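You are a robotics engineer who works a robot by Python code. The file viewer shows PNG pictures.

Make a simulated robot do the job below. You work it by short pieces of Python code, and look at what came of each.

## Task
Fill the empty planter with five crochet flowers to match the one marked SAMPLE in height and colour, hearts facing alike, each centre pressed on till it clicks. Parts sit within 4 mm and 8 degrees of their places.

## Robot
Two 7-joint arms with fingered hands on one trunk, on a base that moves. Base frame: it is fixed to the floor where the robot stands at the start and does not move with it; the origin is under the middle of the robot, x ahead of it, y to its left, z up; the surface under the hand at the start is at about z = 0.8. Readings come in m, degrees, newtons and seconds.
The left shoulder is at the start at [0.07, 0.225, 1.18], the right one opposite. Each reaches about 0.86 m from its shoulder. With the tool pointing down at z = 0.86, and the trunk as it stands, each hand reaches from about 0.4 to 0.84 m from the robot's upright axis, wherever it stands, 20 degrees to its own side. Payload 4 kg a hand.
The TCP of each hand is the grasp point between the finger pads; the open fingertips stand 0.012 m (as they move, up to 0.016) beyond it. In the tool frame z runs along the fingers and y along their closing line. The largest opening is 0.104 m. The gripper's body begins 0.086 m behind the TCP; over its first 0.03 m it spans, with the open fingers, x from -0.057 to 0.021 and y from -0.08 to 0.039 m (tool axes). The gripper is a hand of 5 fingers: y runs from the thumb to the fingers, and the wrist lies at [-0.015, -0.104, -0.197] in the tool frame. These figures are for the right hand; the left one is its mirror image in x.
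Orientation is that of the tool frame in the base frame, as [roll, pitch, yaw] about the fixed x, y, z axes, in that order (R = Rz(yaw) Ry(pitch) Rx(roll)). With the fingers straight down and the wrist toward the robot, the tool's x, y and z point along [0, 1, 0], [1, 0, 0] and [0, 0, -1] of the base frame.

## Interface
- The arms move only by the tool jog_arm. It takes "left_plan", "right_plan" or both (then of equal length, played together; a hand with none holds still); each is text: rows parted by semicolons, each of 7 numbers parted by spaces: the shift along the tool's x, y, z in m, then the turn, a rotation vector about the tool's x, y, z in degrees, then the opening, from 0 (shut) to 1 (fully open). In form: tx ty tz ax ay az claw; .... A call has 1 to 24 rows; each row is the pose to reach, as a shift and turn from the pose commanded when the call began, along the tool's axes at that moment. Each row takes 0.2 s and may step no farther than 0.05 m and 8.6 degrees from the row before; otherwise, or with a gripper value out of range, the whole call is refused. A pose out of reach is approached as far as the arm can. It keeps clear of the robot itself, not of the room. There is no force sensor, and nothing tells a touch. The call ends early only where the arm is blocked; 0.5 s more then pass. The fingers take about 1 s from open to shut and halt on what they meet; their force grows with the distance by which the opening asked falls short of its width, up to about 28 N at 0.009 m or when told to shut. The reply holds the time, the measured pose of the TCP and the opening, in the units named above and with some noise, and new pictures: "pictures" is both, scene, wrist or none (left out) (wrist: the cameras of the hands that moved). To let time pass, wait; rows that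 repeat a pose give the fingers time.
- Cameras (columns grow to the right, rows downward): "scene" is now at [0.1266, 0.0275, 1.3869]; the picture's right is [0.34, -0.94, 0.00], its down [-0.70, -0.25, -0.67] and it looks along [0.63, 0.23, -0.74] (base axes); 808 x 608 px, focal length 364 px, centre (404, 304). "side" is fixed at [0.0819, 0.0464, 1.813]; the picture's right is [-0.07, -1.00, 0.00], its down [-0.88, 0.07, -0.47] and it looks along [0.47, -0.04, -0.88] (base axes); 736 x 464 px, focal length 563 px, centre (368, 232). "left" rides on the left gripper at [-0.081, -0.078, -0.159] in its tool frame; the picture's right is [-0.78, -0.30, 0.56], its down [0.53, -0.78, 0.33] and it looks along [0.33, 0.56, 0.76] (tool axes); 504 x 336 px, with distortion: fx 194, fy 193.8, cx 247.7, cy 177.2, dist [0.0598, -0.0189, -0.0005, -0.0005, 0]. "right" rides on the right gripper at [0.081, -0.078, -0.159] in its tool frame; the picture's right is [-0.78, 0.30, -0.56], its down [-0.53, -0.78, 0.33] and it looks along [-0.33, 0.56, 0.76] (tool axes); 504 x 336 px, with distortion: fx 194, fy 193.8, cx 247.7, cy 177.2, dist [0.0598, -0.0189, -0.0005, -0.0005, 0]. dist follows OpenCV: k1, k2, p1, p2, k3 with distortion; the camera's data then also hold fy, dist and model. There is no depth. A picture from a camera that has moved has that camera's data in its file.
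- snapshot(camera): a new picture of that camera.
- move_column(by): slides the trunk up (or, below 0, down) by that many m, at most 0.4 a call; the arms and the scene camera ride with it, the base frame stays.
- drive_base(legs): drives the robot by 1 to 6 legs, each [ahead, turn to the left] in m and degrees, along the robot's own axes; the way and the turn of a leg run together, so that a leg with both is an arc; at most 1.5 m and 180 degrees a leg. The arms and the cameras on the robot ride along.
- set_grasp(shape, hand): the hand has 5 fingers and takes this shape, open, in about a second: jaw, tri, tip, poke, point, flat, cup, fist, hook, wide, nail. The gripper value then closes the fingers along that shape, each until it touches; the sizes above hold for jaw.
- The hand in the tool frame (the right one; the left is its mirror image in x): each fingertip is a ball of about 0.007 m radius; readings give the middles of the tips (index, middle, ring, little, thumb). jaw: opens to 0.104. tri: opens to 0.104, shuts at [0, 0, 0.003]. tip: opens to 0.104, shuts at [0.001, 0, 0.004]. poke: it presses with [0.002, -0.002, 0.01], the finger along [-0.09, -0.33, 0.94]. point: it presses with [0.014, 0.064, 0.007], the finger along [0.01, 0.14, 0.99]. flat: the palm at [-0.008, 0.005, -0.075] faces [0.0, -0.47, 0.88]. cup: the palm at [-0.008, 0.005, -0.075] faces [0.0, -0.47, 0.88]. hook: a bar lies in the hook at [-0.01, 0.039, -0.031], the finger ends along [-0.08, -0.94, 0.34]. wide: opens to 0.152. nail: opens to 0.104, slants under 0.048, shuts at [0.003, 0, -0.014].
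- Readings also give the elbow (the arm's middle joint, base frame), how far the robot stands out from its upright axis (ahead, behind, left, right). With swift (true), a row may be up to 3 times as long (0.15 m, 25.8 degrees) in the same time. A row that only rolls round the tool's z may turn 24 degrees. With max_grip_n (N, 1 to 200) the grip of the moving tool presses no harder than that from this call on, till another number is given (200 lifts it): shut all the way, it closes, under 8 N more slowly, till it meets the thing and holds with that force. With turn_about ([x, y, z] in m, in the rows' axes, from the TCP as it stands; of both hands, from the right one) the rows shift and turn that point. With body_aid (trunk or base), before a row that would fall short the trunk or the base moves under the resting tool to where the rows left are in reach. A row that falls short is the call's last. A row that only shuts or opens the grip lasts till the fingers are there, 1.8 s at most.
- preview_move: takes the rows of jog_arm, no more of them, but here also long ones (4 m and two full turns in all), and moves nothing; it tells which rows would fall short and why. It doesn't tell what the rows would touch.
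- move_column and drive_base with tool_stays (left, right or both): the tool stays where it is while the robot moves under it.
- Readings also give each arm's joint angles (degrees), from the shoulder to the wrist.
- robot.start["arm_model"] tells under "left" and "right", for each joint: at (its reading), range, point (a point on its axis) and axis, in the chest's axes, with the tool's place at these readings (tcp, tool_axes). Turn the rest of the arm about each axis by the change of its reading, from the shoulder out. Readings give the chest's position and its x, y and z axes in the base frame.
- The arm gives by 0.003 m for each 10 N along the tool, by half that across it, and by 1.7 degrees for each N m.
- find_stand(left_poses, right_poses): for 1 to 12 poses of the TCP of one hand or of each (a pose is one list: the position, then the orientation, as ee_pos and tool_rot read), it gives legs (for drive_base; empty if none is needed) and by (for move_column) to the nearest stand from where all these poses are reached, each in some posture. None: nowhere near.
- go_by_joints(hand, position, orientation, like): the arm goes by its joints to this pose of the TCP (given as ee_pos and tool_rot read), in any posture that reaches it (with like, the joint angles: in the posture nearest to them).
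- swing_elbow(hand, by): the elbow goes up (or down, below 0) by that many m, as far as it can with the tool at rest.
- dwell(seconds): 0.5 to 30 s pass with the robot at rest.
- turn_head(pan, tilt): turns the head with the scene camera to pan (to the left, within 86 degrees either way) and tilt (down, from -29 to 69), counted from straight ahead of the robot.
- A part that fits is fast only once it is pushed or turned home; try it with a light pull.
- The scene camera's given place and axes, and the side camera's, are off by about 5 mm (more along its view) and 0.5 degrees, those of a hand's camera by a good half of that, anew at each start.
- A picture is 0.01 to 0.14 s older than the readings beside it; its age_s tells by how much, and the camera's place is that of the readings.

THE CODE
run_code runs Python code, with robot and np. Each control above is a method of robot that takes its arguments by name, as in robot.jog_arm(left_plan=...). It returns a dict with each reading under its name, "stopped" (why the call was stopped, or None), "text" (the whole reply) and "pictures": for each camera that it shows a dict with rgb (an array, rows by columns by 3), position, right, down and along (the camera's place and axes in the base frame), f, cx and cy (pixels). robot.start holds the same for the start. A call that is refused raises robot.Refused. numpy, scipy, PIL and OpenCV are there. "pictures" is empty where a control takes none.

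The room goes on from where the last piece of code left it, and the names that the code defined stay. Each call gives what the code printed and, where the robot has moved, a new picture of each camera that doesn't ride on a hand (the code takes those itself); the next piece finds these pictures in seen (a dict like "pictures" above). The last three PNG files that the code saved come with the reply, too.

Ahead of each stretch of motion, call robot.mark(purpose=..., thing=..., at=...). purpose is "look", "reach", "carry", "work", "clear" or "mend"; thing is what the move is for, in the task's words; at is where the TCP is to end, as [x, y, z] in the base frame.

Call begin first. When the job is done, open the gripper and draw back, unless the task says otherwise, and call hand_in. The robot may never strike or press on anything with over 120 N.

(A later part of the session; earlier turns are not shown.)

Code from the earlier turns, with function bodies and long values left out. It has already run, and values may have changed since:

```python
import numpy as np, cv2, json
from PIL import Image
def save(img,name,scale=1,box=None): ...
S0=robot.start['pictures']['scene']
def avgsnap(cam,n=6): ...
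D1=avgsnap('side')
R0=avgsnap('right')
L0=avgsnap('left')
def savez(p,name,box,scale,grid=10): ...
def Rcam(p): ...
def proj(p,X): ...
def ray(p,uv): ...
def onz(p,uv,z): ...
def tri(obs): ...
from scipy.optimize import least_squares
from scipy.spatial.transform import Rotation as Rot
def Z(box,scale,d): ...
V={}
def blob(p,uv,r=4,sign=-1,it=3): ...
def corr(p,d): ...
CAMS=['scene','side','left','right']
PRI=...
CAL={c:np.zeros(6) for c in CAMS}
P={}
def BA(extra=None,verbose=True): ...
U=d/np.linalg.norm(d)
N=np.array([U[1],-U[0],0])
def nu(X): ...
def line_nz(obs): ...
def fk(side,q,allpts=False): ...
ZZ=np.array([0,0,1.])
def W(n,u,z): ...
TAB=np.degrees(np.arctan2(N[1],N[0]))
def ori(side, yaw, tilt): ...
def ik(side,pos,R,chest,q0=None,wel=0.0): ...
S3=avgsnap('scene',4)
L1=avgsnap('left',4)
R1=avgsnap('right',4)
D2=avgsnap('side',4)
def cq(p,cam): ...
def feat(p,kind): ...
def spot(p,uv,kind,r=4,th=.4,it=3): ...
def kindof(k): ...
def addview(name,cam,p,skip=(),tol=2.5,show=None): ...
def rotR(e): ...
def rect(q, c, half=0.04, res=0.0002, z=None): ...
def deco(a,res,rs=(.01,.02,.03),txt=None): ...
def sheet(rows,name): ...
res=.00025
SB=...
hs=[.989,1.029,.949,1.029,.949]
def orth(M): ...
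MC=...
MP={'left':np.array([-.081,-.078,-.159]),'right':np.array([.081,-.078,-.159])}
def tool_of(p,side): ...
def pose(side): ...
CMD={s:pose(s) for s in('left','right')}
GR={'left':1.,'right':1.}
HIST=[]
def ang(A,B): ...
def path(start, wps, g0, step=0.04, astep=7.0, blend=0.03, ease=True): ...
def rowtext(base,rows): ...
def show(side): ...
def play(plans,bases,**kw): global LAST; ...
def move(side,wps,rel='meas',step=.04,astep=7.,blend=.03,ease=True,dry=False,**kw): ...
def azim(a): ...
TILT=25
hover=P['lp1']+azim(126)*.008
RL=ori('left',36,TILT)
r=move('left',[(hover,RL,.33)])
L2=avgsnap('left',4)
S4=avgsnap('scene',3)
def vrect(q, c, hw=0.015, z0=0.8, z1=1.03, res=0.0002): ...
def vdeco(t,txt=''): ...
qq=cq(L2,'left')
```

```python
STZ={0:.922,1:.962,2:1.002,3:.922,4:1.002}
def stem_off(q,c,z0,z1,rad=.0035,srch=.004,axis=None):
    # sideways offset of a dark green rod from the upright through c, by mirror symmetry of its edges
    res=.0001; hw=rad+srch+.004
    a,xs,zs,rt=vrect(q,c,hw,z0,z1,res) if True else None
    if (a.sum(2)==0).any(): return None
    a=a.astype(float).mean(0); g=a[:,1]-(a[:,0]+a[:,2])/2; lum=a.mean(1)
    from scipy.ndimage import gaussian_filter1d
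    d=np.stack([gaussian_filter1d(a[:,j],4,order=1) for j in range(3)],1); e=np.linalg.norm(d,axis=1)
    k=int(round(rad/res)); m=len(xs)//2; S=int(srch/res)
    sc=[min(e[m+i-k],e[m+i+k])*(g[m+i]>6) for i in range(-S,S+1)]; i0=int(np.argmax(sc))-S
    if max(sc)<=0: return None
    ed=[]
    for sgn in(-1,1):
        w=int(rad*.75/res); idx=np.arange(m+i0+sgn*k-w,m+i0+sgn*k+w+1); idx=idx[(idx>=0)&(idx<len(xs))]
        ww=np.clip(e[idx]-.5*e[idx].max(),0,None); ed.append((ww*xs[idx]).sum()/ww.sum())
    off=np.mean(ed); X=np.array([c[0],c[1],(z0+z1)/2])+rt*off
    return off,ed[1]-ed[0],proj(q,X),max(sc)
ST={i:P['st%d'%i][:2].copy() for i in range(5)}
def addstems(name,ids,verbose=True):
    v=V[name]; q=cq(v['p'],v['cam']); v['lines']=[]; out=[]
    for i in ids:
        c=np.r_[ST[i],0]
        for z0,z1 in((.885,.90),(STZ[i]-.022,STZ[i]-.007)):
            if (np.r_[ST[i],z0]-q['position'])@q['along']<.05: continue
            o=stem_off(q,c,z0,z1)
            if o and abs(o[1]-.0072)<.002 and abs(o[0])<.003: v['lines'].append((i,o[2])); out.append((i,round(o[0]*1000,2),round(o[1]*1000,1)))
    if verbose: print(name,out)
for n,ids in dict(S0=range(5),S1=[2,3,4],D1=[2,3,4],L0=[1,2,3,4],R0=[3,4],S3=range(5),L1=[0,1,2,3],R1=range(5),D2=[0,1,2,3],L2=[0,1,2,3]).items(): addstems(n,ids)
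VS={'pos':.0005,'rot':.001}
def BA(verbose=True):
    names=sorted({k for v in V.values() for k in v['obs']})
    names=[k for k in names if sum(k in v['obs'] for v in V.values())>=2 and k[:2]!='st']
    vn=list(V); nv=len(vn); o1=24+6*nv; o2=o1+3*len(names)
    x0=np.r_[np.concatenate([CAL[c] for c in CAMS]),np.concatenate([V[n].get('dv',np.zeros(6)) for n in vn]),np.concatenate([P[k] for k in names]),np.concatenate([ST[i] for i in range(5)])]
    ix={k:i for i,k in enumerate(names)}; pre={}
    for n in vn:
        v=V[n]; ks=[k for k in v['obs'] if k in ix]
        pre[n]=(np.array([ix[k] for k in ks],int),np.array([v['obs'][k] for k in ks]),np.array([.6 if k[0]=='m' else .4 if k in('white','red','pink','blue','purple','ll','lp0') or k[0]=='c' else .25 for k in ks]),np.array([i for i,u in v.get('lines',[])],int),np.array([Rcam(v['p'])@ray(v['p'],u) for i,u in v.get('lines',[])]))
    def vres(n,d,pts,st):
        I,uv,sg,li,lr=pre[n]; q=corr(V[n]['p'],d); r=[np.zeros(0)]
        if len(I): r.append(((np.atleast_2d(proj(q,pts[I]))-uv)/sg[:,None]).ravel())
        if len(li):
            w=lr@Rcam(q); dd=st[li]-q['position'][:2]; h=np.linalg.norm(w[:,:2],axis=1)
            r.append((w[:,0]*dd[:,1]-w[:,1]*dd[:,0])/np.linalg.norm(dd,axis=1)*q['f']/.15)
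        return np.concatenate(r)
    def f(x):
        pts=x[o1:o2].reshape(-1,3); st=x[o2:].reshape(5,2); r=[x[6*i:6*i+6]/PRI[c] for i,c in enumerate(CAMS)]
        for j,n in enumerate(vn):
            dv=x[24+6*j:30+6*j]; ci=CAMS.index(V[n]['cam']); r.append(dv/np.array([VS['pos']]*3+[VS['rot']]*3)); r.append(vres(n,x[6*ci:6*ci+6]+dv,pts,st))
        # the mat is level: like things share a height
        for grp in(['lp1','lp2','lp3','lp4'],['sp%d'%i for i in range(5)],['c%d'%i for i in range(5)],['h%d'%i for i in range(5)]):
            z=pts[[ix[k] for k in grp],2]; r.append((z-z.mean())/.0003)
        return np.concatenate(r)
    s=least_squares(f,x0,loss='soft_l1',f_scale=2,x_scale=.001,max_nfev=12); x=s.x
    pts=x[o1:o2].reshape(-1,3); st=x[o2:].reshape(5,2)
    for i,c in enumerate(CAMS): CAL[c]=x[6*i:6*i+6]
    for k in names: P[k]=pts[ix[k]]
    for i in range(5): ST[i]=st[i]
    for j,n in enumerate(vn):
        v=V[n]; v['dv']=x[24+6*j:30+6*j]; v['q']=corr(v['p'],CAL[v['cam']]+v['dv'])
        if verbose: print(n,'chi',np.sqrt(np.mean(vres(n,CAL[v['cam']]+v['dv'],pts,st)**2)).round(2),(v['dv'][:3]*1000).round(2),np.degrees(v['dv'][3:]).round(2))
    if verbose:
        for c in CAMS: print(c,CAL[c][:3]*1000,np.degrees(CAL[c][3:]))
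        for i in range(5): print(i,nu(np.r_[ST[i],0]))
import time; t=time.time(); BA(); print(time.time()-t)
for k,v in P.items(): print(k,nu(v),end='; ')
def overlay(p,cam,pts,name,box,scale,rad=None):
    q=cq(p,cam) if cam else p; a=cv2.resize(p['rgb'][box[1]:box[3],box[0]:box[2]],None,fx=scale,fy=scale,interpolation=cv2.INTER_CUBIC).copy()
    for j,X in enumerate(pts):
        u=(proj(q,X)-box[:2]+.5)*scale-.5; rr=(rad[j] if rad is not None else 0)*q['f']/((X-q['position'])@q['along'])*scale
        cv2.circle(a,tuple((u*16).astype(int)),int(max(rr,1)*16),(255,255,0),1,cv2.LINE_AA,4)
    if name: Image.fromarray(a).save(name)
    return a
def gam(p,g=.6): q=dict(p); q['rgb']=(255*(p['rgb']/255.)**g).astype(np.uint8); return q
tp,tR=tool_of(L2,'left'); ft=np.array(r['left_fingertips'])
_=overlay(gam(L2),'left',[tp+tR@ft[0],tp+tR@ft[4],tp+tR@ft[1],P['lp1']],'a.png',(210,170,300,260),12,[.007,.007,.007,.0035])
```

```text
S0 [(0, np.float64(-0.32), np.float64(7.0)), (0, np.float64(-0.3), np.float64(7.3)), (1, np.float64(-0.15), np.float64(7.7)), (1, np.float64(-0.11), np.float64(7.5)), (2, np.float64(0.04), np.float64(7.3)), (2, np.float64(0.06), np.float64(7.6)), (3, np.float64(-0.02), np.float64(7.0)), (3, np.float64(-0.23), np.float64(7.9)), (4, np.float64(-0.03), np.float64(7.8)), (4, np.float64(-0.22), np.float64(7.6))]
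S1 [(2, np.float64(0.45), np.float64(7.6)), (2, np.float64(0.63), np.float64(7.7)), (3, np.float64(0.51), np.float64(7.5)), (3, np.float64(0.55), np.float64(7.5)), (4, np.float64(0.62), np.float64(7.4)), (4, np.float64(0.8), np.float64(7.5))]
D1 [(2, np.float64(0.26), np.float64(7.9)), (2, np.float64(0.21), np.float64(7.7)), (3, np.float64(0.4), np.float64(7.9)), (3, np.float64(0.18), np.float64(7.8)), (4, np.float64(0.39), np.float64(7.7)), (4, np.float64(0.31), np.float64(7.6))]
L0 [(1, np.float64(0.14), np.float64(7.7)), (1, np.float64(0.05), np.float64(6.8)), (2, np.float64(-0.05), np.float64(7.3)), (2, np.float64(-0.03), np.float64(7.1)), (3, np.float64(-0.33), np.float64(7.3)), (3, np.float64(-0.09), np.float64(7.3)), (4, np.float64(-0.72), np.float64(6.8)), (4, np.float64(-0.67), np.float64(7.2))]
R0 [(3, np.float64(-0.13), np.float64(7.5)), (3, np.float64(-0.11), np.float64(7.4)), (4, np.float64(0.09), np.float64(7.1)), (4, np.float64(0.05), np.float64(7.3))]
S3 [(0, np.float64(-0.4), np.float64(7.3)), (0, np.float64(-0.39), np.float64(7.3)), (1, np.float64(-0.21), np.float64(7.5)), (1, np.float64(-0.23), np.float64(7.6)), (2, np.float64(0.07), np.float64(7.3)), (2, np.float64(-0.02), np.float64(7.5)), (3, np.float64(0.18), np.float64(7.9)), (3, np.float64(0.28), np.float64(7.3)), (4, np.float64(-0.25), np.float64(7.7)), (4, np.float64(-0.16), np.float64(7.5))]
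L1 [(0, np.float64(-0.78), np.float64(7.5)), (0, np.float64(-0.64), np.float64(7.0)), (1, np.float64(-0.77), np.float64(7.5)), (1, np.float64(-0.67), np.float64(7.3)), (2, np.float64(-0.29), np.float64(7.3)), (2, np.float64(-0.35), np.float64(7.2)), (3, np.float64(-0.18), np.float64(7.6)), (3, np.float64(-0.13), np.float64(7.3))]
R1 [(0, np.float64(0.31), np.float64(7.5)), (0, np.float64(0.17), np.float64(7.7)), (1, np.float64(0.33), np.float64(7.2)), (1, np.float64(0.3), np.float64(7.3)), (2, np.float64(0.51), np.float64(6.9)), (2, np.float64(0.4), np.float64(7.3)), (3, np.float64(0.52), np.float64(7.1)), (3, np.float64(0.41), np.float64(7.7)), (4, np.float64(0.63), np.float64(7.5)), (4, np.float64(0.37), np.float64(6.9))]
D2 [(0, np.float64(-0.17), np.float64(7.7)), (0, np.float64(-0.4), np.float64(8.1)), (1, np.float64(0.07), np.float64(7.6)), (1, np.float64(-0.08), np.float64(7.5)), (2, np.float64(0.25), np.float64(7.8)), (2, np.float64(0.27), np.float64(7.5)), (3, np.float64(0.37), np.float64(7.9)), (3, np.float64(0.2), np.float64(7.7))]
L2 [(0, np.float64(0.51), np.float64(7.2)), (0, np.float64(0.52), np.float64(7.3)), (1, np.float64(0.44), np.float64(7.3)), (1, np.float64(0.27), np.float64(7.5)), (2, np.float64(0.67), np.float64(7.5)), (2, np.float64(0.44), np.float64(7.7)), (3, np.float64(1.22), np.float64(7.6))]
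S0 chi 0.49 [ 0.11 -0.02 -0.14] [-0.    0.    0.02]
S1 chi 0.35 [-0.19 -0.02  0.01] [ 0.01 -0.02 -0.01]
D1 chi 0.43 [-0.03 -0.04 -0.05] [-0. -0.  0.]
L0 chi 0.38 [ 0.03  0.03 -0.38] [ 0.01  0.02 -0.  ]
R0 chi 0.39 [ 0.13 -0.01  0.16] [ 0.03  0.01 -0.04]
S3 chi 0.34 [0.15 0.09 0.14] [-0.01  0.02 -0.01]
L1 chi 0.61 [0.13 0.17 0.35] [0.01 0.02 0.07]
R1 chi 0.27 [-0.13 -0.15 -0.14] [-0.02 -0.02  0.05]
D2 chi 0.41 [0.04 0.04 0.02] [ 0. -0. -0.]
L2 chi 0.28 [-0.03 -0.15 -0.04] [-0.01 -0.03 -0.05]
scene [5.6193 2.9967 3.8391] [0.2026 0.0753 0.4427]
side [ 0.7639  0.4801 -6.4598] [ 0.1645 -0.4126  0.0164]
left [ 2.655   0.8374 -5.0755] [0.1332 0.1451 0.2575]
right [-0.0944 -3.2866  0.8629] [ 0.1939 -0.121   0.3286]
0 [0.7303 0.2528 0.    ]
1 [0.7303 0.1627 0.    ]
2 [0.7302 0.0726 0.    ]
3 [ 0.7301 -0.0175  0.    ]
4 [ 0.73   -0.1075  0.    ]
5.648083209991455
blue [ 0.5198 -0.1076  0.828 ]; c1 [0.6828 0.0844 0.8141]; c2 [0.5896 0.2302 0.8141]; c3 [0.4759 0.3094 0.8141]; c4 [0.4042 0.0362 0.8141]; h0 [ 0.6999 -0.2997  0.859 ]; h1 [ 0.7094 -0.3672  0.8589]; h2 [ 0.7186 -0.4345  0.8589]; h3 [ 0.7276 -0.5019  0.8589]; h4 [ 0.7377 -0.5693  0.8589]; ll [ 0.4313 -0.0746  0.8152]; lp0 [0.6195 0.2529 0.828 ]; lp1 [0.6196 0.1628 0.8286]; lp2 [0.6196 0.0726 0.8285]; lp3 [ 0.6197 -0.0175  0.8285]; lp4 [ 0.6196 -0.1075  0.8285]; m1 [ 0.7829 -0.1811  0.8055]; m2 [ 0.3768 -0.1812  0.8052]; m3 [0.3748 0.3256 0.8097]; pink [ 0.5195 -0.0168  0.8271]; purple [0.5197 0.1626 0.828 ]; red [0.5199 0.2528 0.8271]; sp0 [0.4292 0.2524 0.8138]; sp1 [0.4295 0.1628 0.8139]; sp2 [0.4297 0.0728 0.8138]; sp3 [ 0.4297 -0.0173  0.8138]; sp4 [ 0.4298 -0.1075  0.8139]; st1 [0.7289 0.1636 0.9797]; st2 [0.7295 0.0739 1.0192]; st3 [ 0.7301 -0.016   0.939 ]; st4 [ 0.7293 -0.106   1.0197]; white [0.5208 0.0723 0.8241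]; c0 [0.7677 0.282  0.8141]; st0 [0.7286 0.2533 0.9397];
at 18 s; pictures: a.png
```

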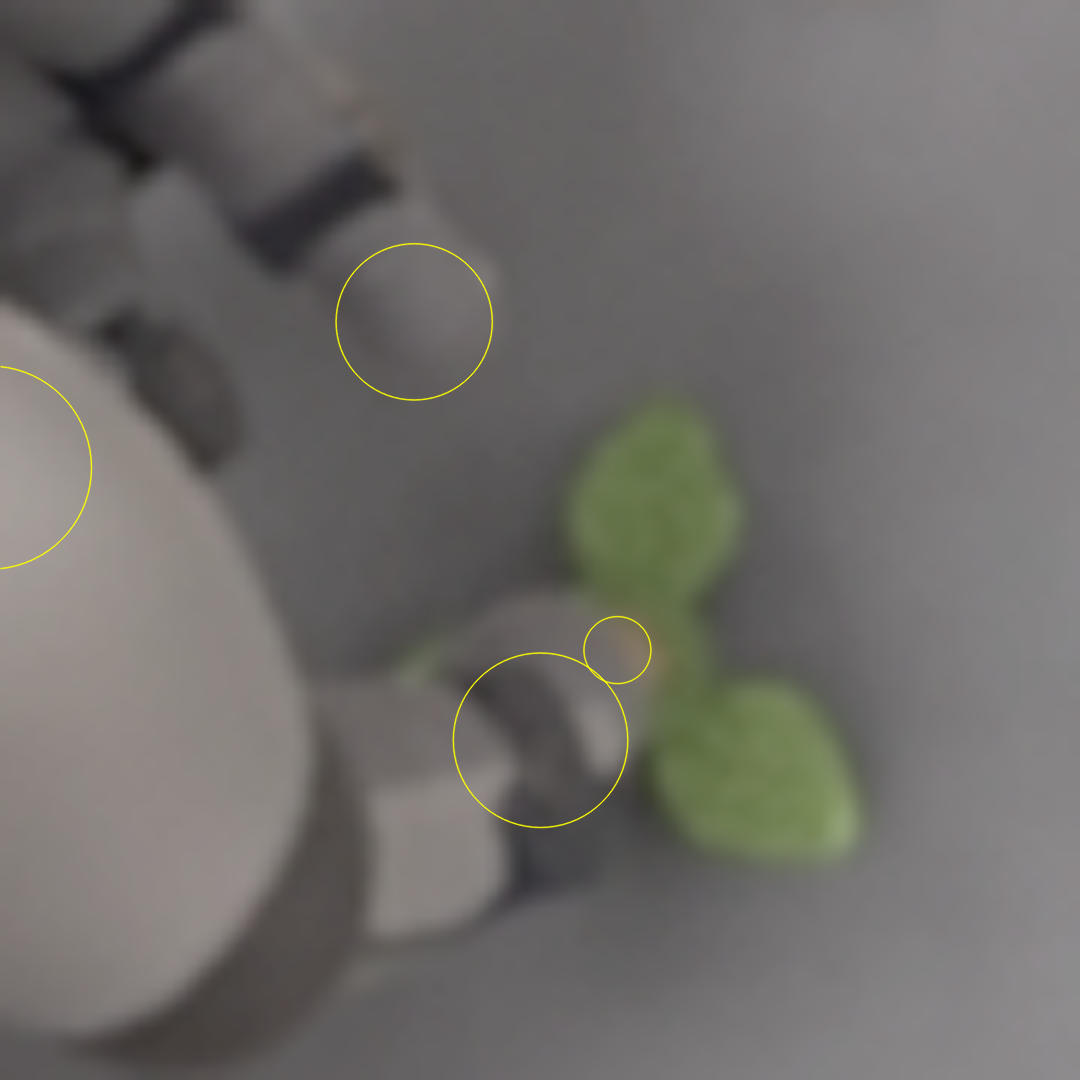

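```python
r=robot.dwell(seconds=.5); print(r['left_fingertips'],r['left_finger_gap'],r['left_ee_pos'],r['left_tool_rot'],show('left'))
ft=np.array(r['left_fingertips']); L2b=avgsnap('left',4)
tp,tR=tool_of(L2b,'left')
a=overlay(gam(L2b),'left',[tp+tR@ft[0],tp+tR@ft[4]],None,(210,150,300,300),7,[.007,.007])
tp,tR=tool_of(L1,'left'); f1=np.array([[-0.0006, 0.0575, 0.0027],[0.0003, -0.059, 0.0022]])
b=overlay(gam(L1),'left',[tp+tR@f for f in f1],None,(210,150,300,300),7,[.007,.007])
sheet([[a,b]],'a.png')
tp,tR=tool_of(L2b,'left')
a=overlay(gam(S4),'scene',[tp+tR@ft[0],tp+tR@ft[4]],None,(245,320,315,390),10,[.007,.007])
b=overlay(gam(avgsnap('side',3)),'side',[tp+tR@ft[0],tp+tR@ft[4]],None,(130,245,200,315),10,[.007,.007])
sheet([[a,b]],'b.png')
```

```text
[[0.0004, 0.0242, 0.004], [0.0085, -0.0036, -0.0465], [0.0249, -0.0073, -0.0547], [0.0368, -0.0081, -0.0619], [0.0002, -0.0251, 0.0024]] 0.0345 [0.5144, 0.3753, 0.8841] [179.9, 25.1, 146.3] left nuz [0.612  0.1692 0.8831] yaw 35.6  err vs cmd mm [-2.3 -0.9 -1.9] deg 0.38
at 18 s; pictures: scene, side, a.png, b.png
```

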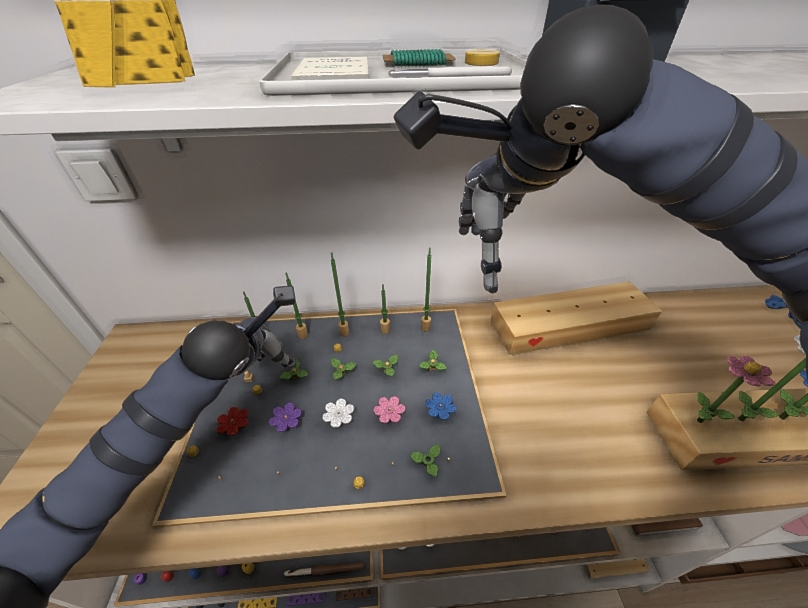

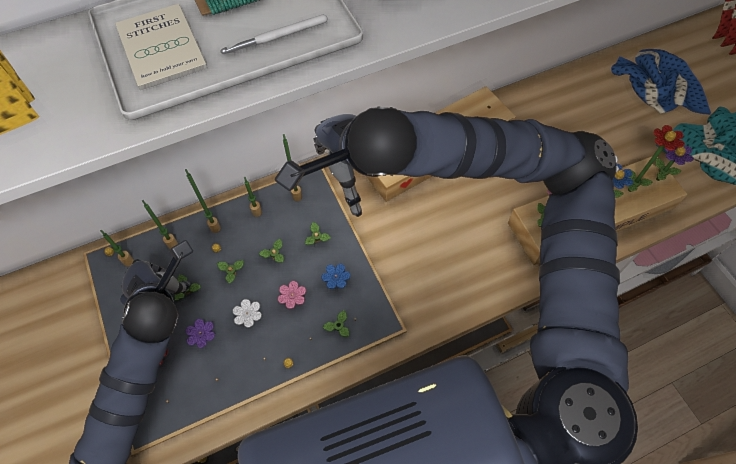

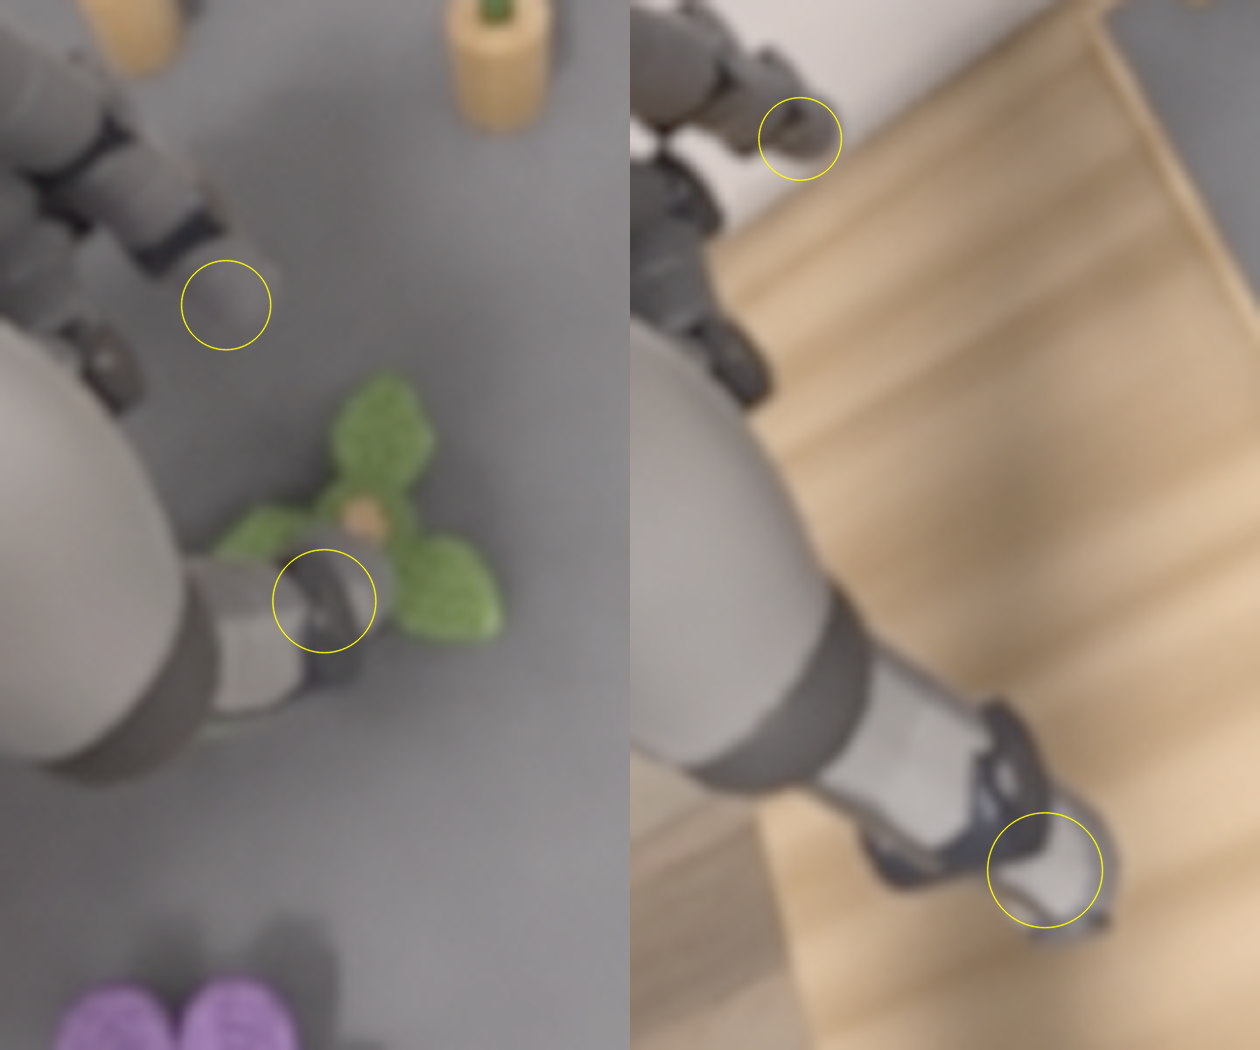

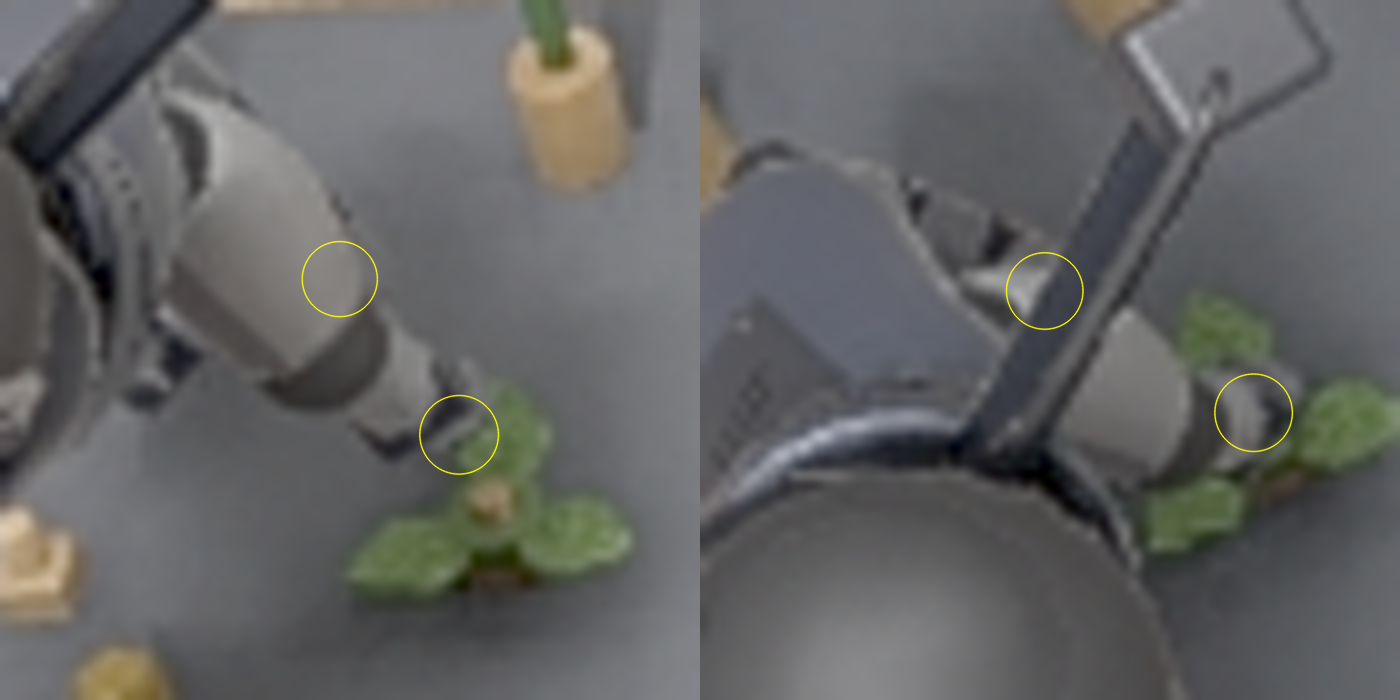

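```python
fr=np.array([[0.0062, 0.0579, 0.0035],[0.0001, -0.0581, 0.0023]]); 
fl0=np.array([[-0.0055, 0.0583, 0.0034],[0.0003, -0.059, 0.0022]])
def around(p,cam,X,h=16,sc=10):
    u=proj(cq(p,cam),X).round().astype(int); u=np.clip(u,h,[p['rgb'].shape[1]-h,p['rgb'].shape[0]-h]); return overlay(gam(p),cam,[X],None,(u[0]-h,u[1]-h,u[0]+h,u[1]+h),sc,[.007])
def tips(pc,side,f): tp,tR=tool_of(pc,side); return [tp+tR@x for x in f]
rows=[]
rows.append([around(S3,'scene',X) for X in tips(L1,'left',f1)+tips(R1,'right',fr)]+[around(D2,'side',tips(R1,'right',fr)[1])])
rows.append([around(S0,'scene',X) for X in tips(L0,'left',fl0)+tips(R0,'right',fr)]+[around(D1,'side',tips(R0,'right',fr)[1])])
rows.append([around(L1,'left',X) for X in tips(L1,'left',f1)]+[around(R1,'right',X) for X in tips(R1,'right',fr)]+[around(D2,'side',tips(L1,'left',f1)[1])])
sheet(rows,'a.png')
```

```text
at 18 s; pictures: a.png
```

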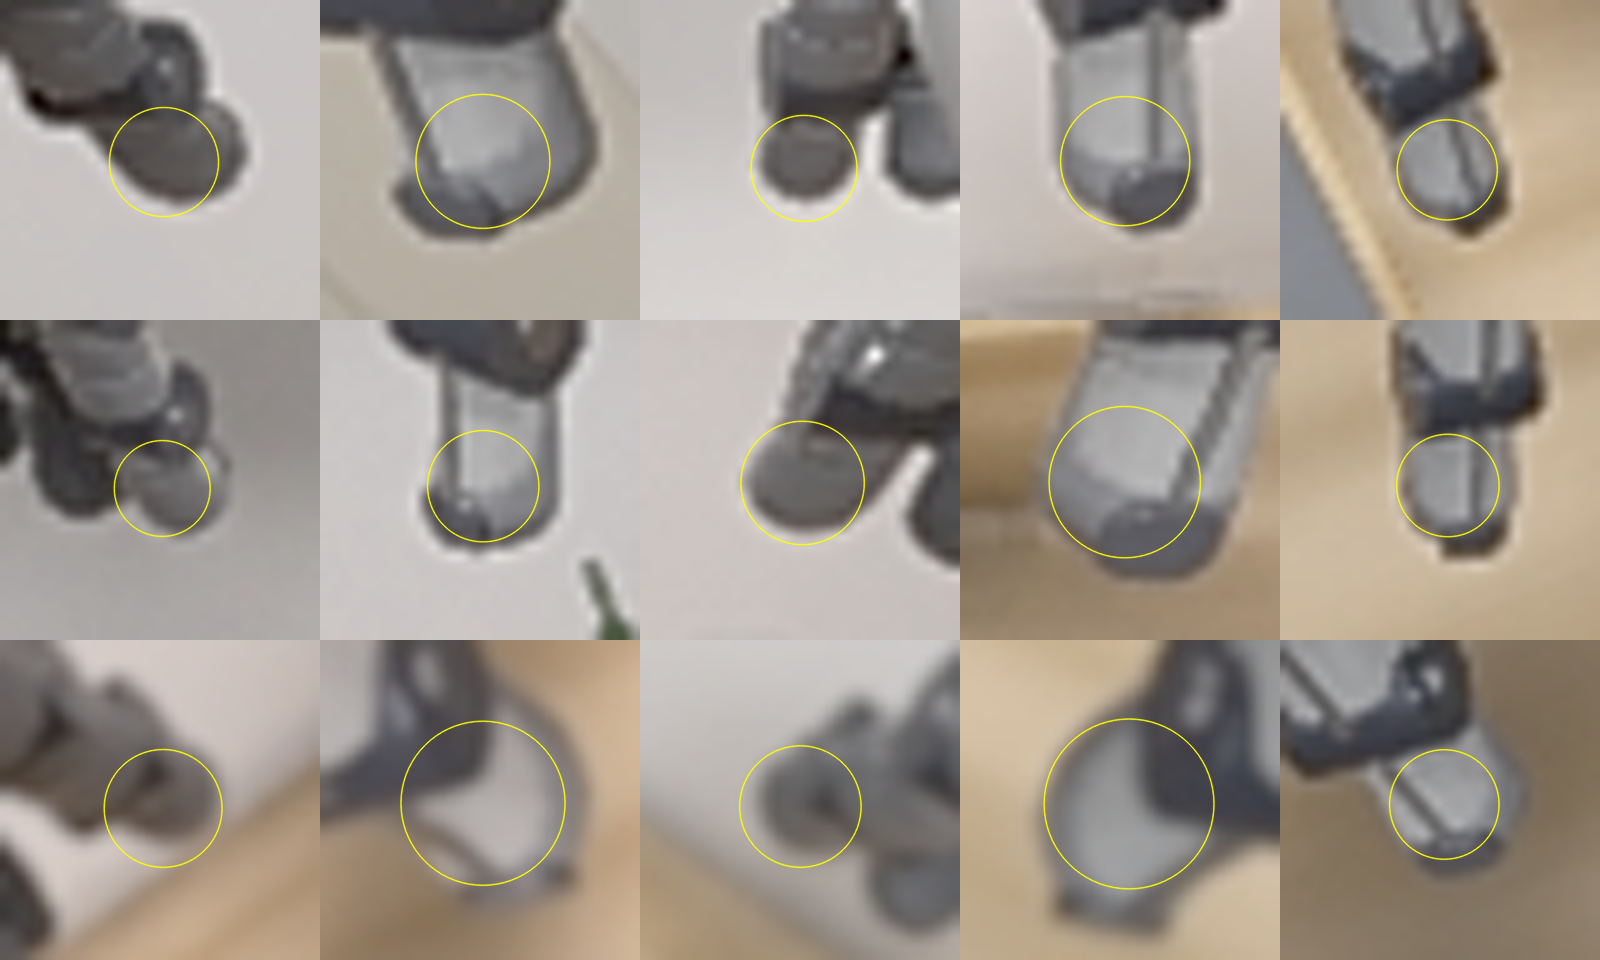

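```python
CH=(W(.03,-.005,1.18),TAB); print(nu(np.array(r['chest position'])))
qp=np.array(r['right_joint angles'])
seq=[('wait',W(.60,-.22,.98),-45),('st1',W(.73,.163,.92),-55),('h0',W(.70,-.3,.95),-80),('st2',W(.73,.073,.95),-60),('h1',W(.71,-.367,.97),-80),('st0',W(.73,.254,.90),-30),('h2',W(.72,-.435,.92),-82),('st4',W(.73,-.107,.95),-70),('h4',W(.738,-.569,.92),-82)]
for nm,pt,yaw in seq:
    qp,e,el,wr=ik('right',pt,ori('right',yaw,68),CH,q0=qp); print(nm,qp.round(),round(e,4),el,wr)
b=pose('right')
print(robot.preview_move(right_plan=rowtext(b,[(W(.55,-.2,1.02),ori('right',-20,35),.4)]+[(pt,ori('right',yaw,68),.4) for nm,pt,yaw in seq[:3]]))['text'])
print(robot.preview_move(right_plan=rowtext(b,[(W(.55,-.2,1.02),ori('right',-20,35),.4)]+[(pt,ori('right',yaw,68),.4) for nm,pt,yaw in [seq[0],seq[5],seq[6],seq[7],seq[8]]]))['text'])
```

```text
[ 0.0298 -0.0054  1.1802]
wait [   5.    3.    8.  126. -163.   59. -115.] 0.0 [ 0.1462 -0.2499  0.8534] [ 0.3928 -0.2795  1.04  ]
st1 [  29.  -23.  -11.   56. -164.    4. -128.] 0.0283 [ 0.2635 -0.0976  0.9253] [0.5506 0.0197 0.9069]
h0 [  22.  -23.   35.  100. -164.   29. -147.] 0.0159 [ 0.2284 -0.1117  0.8995] [ 0.4781 -0.2876  0.9562]
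st2 [  22.  -23.   -3.   74. -164.   10. -135.] 0.0267 [ 0.2303 -0.1001  0.9056] [ 0.5347 -0.0422  0.9278]
h1 [  33.  -23.   48.   98. -164.   35. -156.] 0.0123 [ 0.2796 -0.1149  0.9278] [ 0.4904 -0.3362  0.9828]
st0 [  50.  -23.  -32.   31. -164.   10. -104.] 0.0121 [ 0.3397 -0.0914  0.9999] [0.5894 0.0864 0.9495]
h2 [  46.  -23.   68.   88. -164.   31. -172.] 0.0058 [ 0.3293 -0.1182  0.9702] [ 0.5114 -0.3695  0.9552]
st4 [  17.  -23.   13.   89. -164.   18. -141.] 0.022 [ 0.21   -0.1054  0.8945] [ 0.5127 -0.1609  0.9366]
h4 [  52.   -2.   71.   69. -164.   33. -172.] 0.0027 [ 0.3638 -0.235   0.9812] [ 0.5315 -0.496   0.964 ]
right hand would fall short: row 3, 4 (row 3: the arm would meet the robot's body; short by 0.403 m and 10.0 degrees; another posture of the arm reaches the last pose; with body_aid the robot looks for a place from which the rows are in reach)
right fingertips at the last pose, as now bent (base frame): [[0.794, -0.081, 0.955], [0.79, -0.085, 0.939], [0.782, -0.09, 0.925], [0.761, -0.1, 0.918], [0.732, 0.018, 0.95]]
right hand would fall short: row 3, 4, 5, 6 (row 3: the arm would meet the robot's body; short by 0.487 m and 15.0 degrees; another posture of the arm reaches the last pose; with body_aid the robot looks for a place from which the rows are in reach)
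right fingertips at the last pose, as now bent (base frame): [[0.923, -0.321, 0.925], [0.919, -0.324, 0.909], [0.91, -0.329, 0.895], [0.888, -0.338, 0.888], [0.864, -0.219, 0.92]]
at 18 s; pictures: scene, side
```

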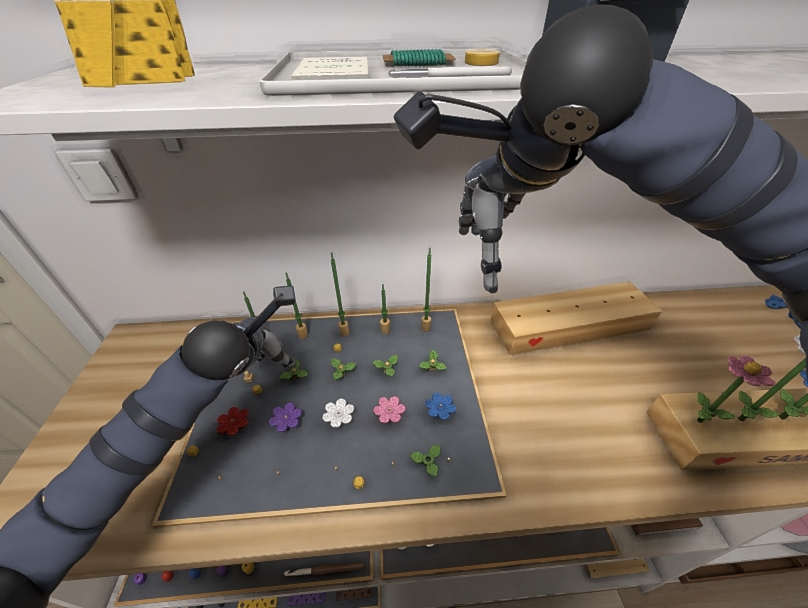

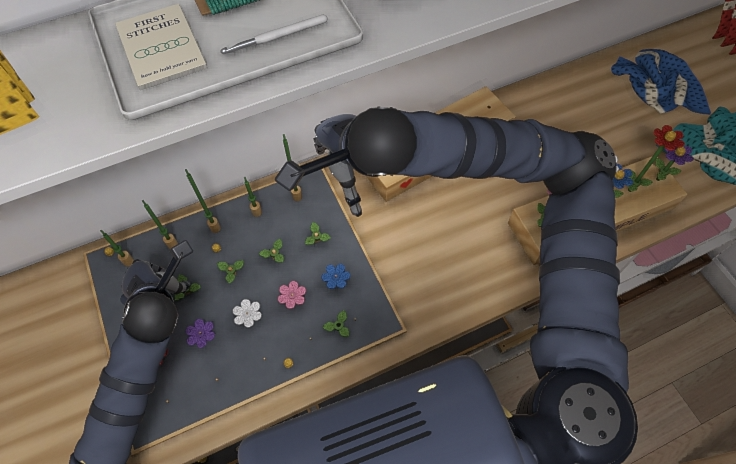

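```python
def eul(R): return Rot.from_matrix(R).as_euler('xyz',degrees=True).tolist()
for nm,pt,yaw in seq:
    o=robot.find_stand(right_poses=[pt.tolist()+eul(ori('right',yaw,68))]); print(nm,o['text'][:200])
Rc=Rot.from_euler('z',TAB,degrees=True).as_matrix()
def body(side,q):
    p,R,pts,_=fk(side,q,True); sx=1 if side=='right' else -1
    w=lambda v:nu(Rc@v+CH[0])
    return dict(tcp=w(p),cam=w(p+R@MP[side]),wrist=w(pts[5]),elbow=w(pts[3]),thumb=w(p+R@np.array([0,-.06,0])),fing=w(p+R@np.array([-.02*sx,.065,0])))
q0=np.array(r['right_joint angles'])
for pt,yaw,tl in((W(.60,-.24,.98),-50,68),(W(.55,-.22,.96),-35,68)):
    q1,e,el,wr=ik('right',pt,ori('right',yaw,tl),CH,q0=[25,20,-25,110,-20,-70,120]); print(q1.round(),e)
    for t in np.linspace(0,1,11):
        b=body('right',q0+(q1-q0)*t); print(round(t,1),{k:v.round(2).tolist() for k,v in b.items() if k in('tcp','cam','wrist','elbow')})
```

```text
wait legs: []
by: 0.0
st1 legs: [[0.0, -90.0], [-0.15, 0.0], [0.0, 90.0]]
by: 0.0
h0 legs: []
by: 0.0
st2 legs: [[0.0, -90.0], [-0.075, 0.0], [0.0, 90.0]]
by: 0.0
h1 legs: []
by: 0.0
st0 legs: [[0.0, -90.0], [-0.15, 0.0], [0.0, 90.0]]
by: -0.1
h2 legs: []
by: 0.0
st4 legs: []
by: 0.0
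h4 legs: []
by: -0.2
[  4.  31.  -8. 126.   5. -54. 105.] 3.052529407485203e-07
0.0 {'tcp': [0.52, -0.13, 1.15], 'cam': [0.45, -0.05, 1.3], 'wrist': [0.42, -0.15, 1.34], 'elbow': [0.37, -0.42, 1.2]}
0.1 {'tcp': [0.49, -0.04, 1.13], 'cam': [0.46, -0.05, 1.32], 'wrist': [0.43, -0.15, 1.32], 'elbow': [0.37, -0.42, 1.16]}
0.2 {'tcp': [0.45, 0.02, 1.16], 'cam': [0.49, -0.08, 1.32], 'wrist': [0.44, -0.16, 1.29], 'elbow': [0.37, -0.41, 1.12]}
0.3 {'tcp': [0.43, 0.05, 1.21], 'cam': [0.52, -0.11, 1.29], 'wrist': [0.44, -0.17, 1.26], 'elbow': [0.36, -0.41, 1.08]}
0.4 {'tcp': [0.45, 0.03, 1.27], 'cam': [0.54, -0.13, 1.23], 'wrist': [0.44, -0.19, 1.23], 'elbow': [0.34, -0.41, 1.04]}
0.5 {'tcp': [0.49, -0.0, 1.29], 'cam': [0.52, -0.14, 1.16], 'wrist': [0.44, -0.2, 1.2], 'elbow': [0.32, -0.41, 1.0]}
0.6 {'tcp': [0.54, -0.05, 1.28], 'cam': [0.48, -0.13, 1.11], 'wrist': [0.44, -0.21, 1.16], 'elbow': [0.29, -0.41, 0.97]}
0.7 {'tcp': [0.59, -0.11, 1.24], 'cam': [0.44, -0.13, 1.11], 'wrist': [0.43, -0.23, 1.13], 'elbow': [0.26, -0.4, 0.95]}
0.8 {'tcp': [0.62, -0.16, 1.17], 'cam': [0.43, -0.14, 1.13], 'wrist': [0.42, -0.25, 1.1], 'elbow': [0.22, -0.4, 0.93]}
0.9 {'tcp': [0.62, -0.2, 1.08], 'cam': [0.44, -0.19, 1.14], 'wrist': [0.41, -0.26, 1.07], 'elbow': [0.18, -0.4, 0.91]}
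1.0 {'tcp': [0.6, -0.24, 0.98], 'cam': [0.46, -0.26, 1.11], 'wrist': [0.39, -0.28, 1.04], 'elbow': [0.14, -0.4, 0.9]}
[ -6.  47.  -9. 129.  18. -37. 106.] 4.362581953907214e-07
0.0 {'tcp': [0.52, -0.13, 1.15], 'cam': [0.45, -0.05, 1.3], 'wrist': [0.42, -0.15, 1.34], 'elbow': [0.37, -0.42, 1.2]}
0.1 {'tcp': [0.49, -0.06, 1.12], 'cam': [0.46, -0.06, 1.31], 'wrist': [0.43, -0.16, 1.31], 'elbow': [0.37, -0.42, 1.15]}
0.2 {'tcp': [0.45, -0.01, 1.13], 'cam': [0.5, -0.09, 1.3], 'wrist': [0.44, -0.18, 1.27], 'elbow': [0.36, -0.43, 1.11]}
0.3 {'tcp': [0.43, 0.02, 1.17], 'cam': [0.53, -0.13, 1.25], 'wrist': [0.44, -0.2, 1.24], 'elbow': [0.34, -0.43, 1.07]}
0.4 {'tcp': [0.44, 0.01, 1.21], 'cam': [0.53, -0.16, 1.18], 'wrist': [0.45, -0.21, 1.2], 'elbow': [0.31, -0.44, 1.04]}
0.5 {'tcp': [0.48, -0.02, 1.23], 'cam': [0.51, -0.17, 1.11], 'wrist': [0.44, -0.23, 1.17], 'elbow': [0.28, -0.44, 1.01]}
0.6 {'tcp': [0.52, -0.06, 1.21], 'cam': [0.45, -0.17, 1.07], 'wrist': [0.43, -0.25, 1.13], 'elbow': [0.25, -0.45, 0.98]}
0.7 {'tcp': [0.55, -0.1, 1.17], 'cam': [0.4, -0.17, 1.06], 'wrist': [0.42, -0.27, 1.1], 'elbow': [0.21, -0.46, 0.97]}
0.8 {'tcp': [0.57, -0.15, 1.11], 'cam': [0.38, -0.18, 1.09], 'wrist': [0.4, -0.28, 1.07], 'elbow': [0.17, -0.46, 0.95]}
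0.9 {'tcp': [0.57, -0.18, 1.04], 'cam': [0.39, -0.22, 1.11], 'wrist': [0.38, -0.3, 1.04], 'elbow': [0.13, -0.47, 0.95]}
1.0 {'tcp': [0.55, -0.22, 0.96], 'cam': [0.42, -0.27, 1.09], 'wrist': [0.36, -0.31, 1.02], 'elbow': [0.1, -0.47, 0.95]}
at 18 s; pictures: scene, side
```

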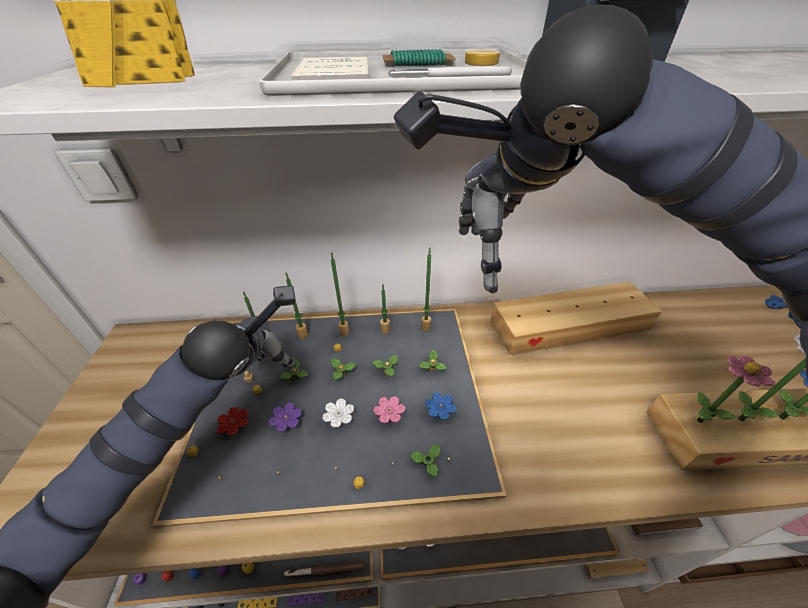

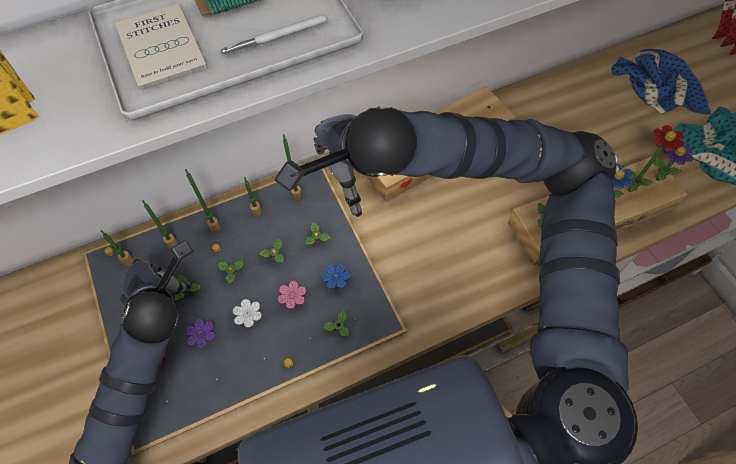

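```python
def fs(side,pt,yaw,tl): 
    o=robot.find_stand(**{side+'_poses':[pt.tolist()+eul(ori(side,yaw,tl))]}); return o['text'].replace('\n',' ')
for yaw in(-60,-70,-82,-90,-100):
    for z in(.92,.96): print('h4',yaw,z,fs('right',W(.738,-.569,z),yaw,68))
for yaw in(-60,-70,-82,-90): print('h3',yaw,fs('right',W(.728,-.502,.95),yaw,68))
for yaw in(-30,-45,-60): print('st2',yaw,fs('right',W(.73,.073,.95),yaw,68),'st3',fs('right',W(.73,-.017,.9),yaw,68))
```

```text
h4 -60 0.92 legs: [[0.0, -90.0], [0.075, 0.0], [0.0, 90.0]] by: -0.1
h4 -60 0.96 legs: [[0.0, -90.0], [0.075, 0.0], [0.0, 90.0]] by: -0.1
h4 -70 0.92 legs: [[0.0, -90.0], [0.075, 0.0], [0.0, 90.0]] by: -0.1
h4 -70 0.96 legs: [[0.0, -90.0], [0.075, 0.0], [0.0, 90.0]] by: 0.0
h4 -82 0.92 legs: [] by: -0.2
h4 -82 0.96 legs: [] by: -0.1
h4 -90 0.92 legs: [] by: -0.1
h4 -90 0.96 legs: [] by: -0.1
h4 -100 0.92 legs: [] by: -0.2
h4 -100 0.96 legs: [[0.0, -90.0], [0.075, 0.0], [0.0, 90.0]] by: 0.0
h3 -60 legs: [] by: -0.1
h3 -70 legs: [] by: 0.0
h3 -82 legs: [] by: 0.0
h3 -90 legs: [] by: 0.0
st2 -30 legs: [] by: 0.0 st3 legs: [] by: 0.0
st2 -45 legs: [] by: 0.0 st3 legs: [] by: 0.0
st2 -60 legs: [[0.0, -90.0], [-0.075, 0.0], [0.0, 90.0]] by: 0.0 st3 legs: [] by: 0.0
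at 18 s; pictures: scene, side
```

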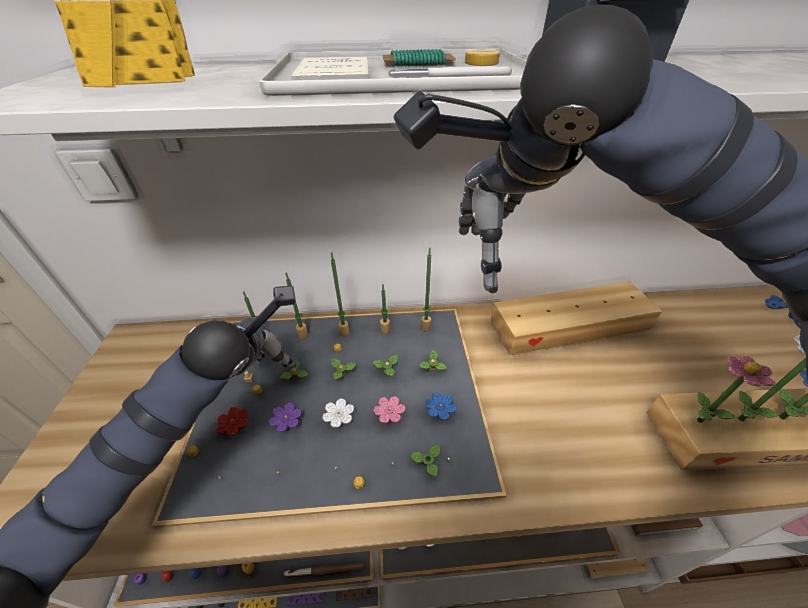

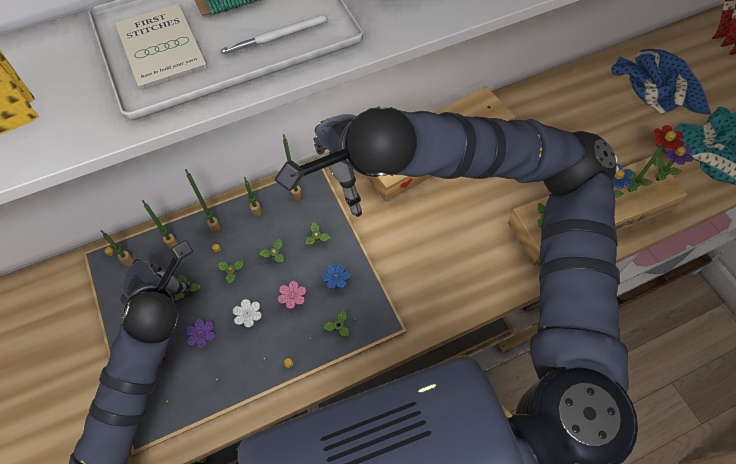

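```python
b=pose('left')
for nm,pt,yaw in [('st4',W(.73,-.107,1.04),20),('st4',W(.73,-.107,1.04),40),('st4',W(.73,-.107,.87),40),('st3',W(.73,-.017,.87),38),('c0',W(.768,.282,.814),60)]:
    print(nm,yaw,robot.preview_move(left_plan=rowtext(b,[(W(.6,.1,.95),ori('left',30,25),.3),(pt,ori('left',yaw,25),.3)]))['text'].split('\n')[0][:250],'|',fs('left',pt,yaw,25))
```

```text
st4 20 every row is in reach | legs: [[0.0, -15.0]] by: 0.0
st4 40 left hand would fall short: row 2 (row 2: the arm would meet the other arm; short by 0.026 m and 1.0 degrees; the last pose is in reach with the trunk moved by -0.05 m; with body_aid the robot looks for a place from which the rows are in reach) | legs: [[0.0, -90.0], [0.075, 0.0], [0.0, 75.0]] by: 0.0
st4 40 every row is in reach | legs: [[0.0, -90.0], [0.075, 0.0], [0.0, 75.0]] by: 0.0
st3 38 every row is in reach | legs: [[0.0, -15.0]] by: 0.0
c0 60 every row is in reach | legs: [[0.0, -15.0]] by: 0.0
at 18 s; pictures: scene, side
```

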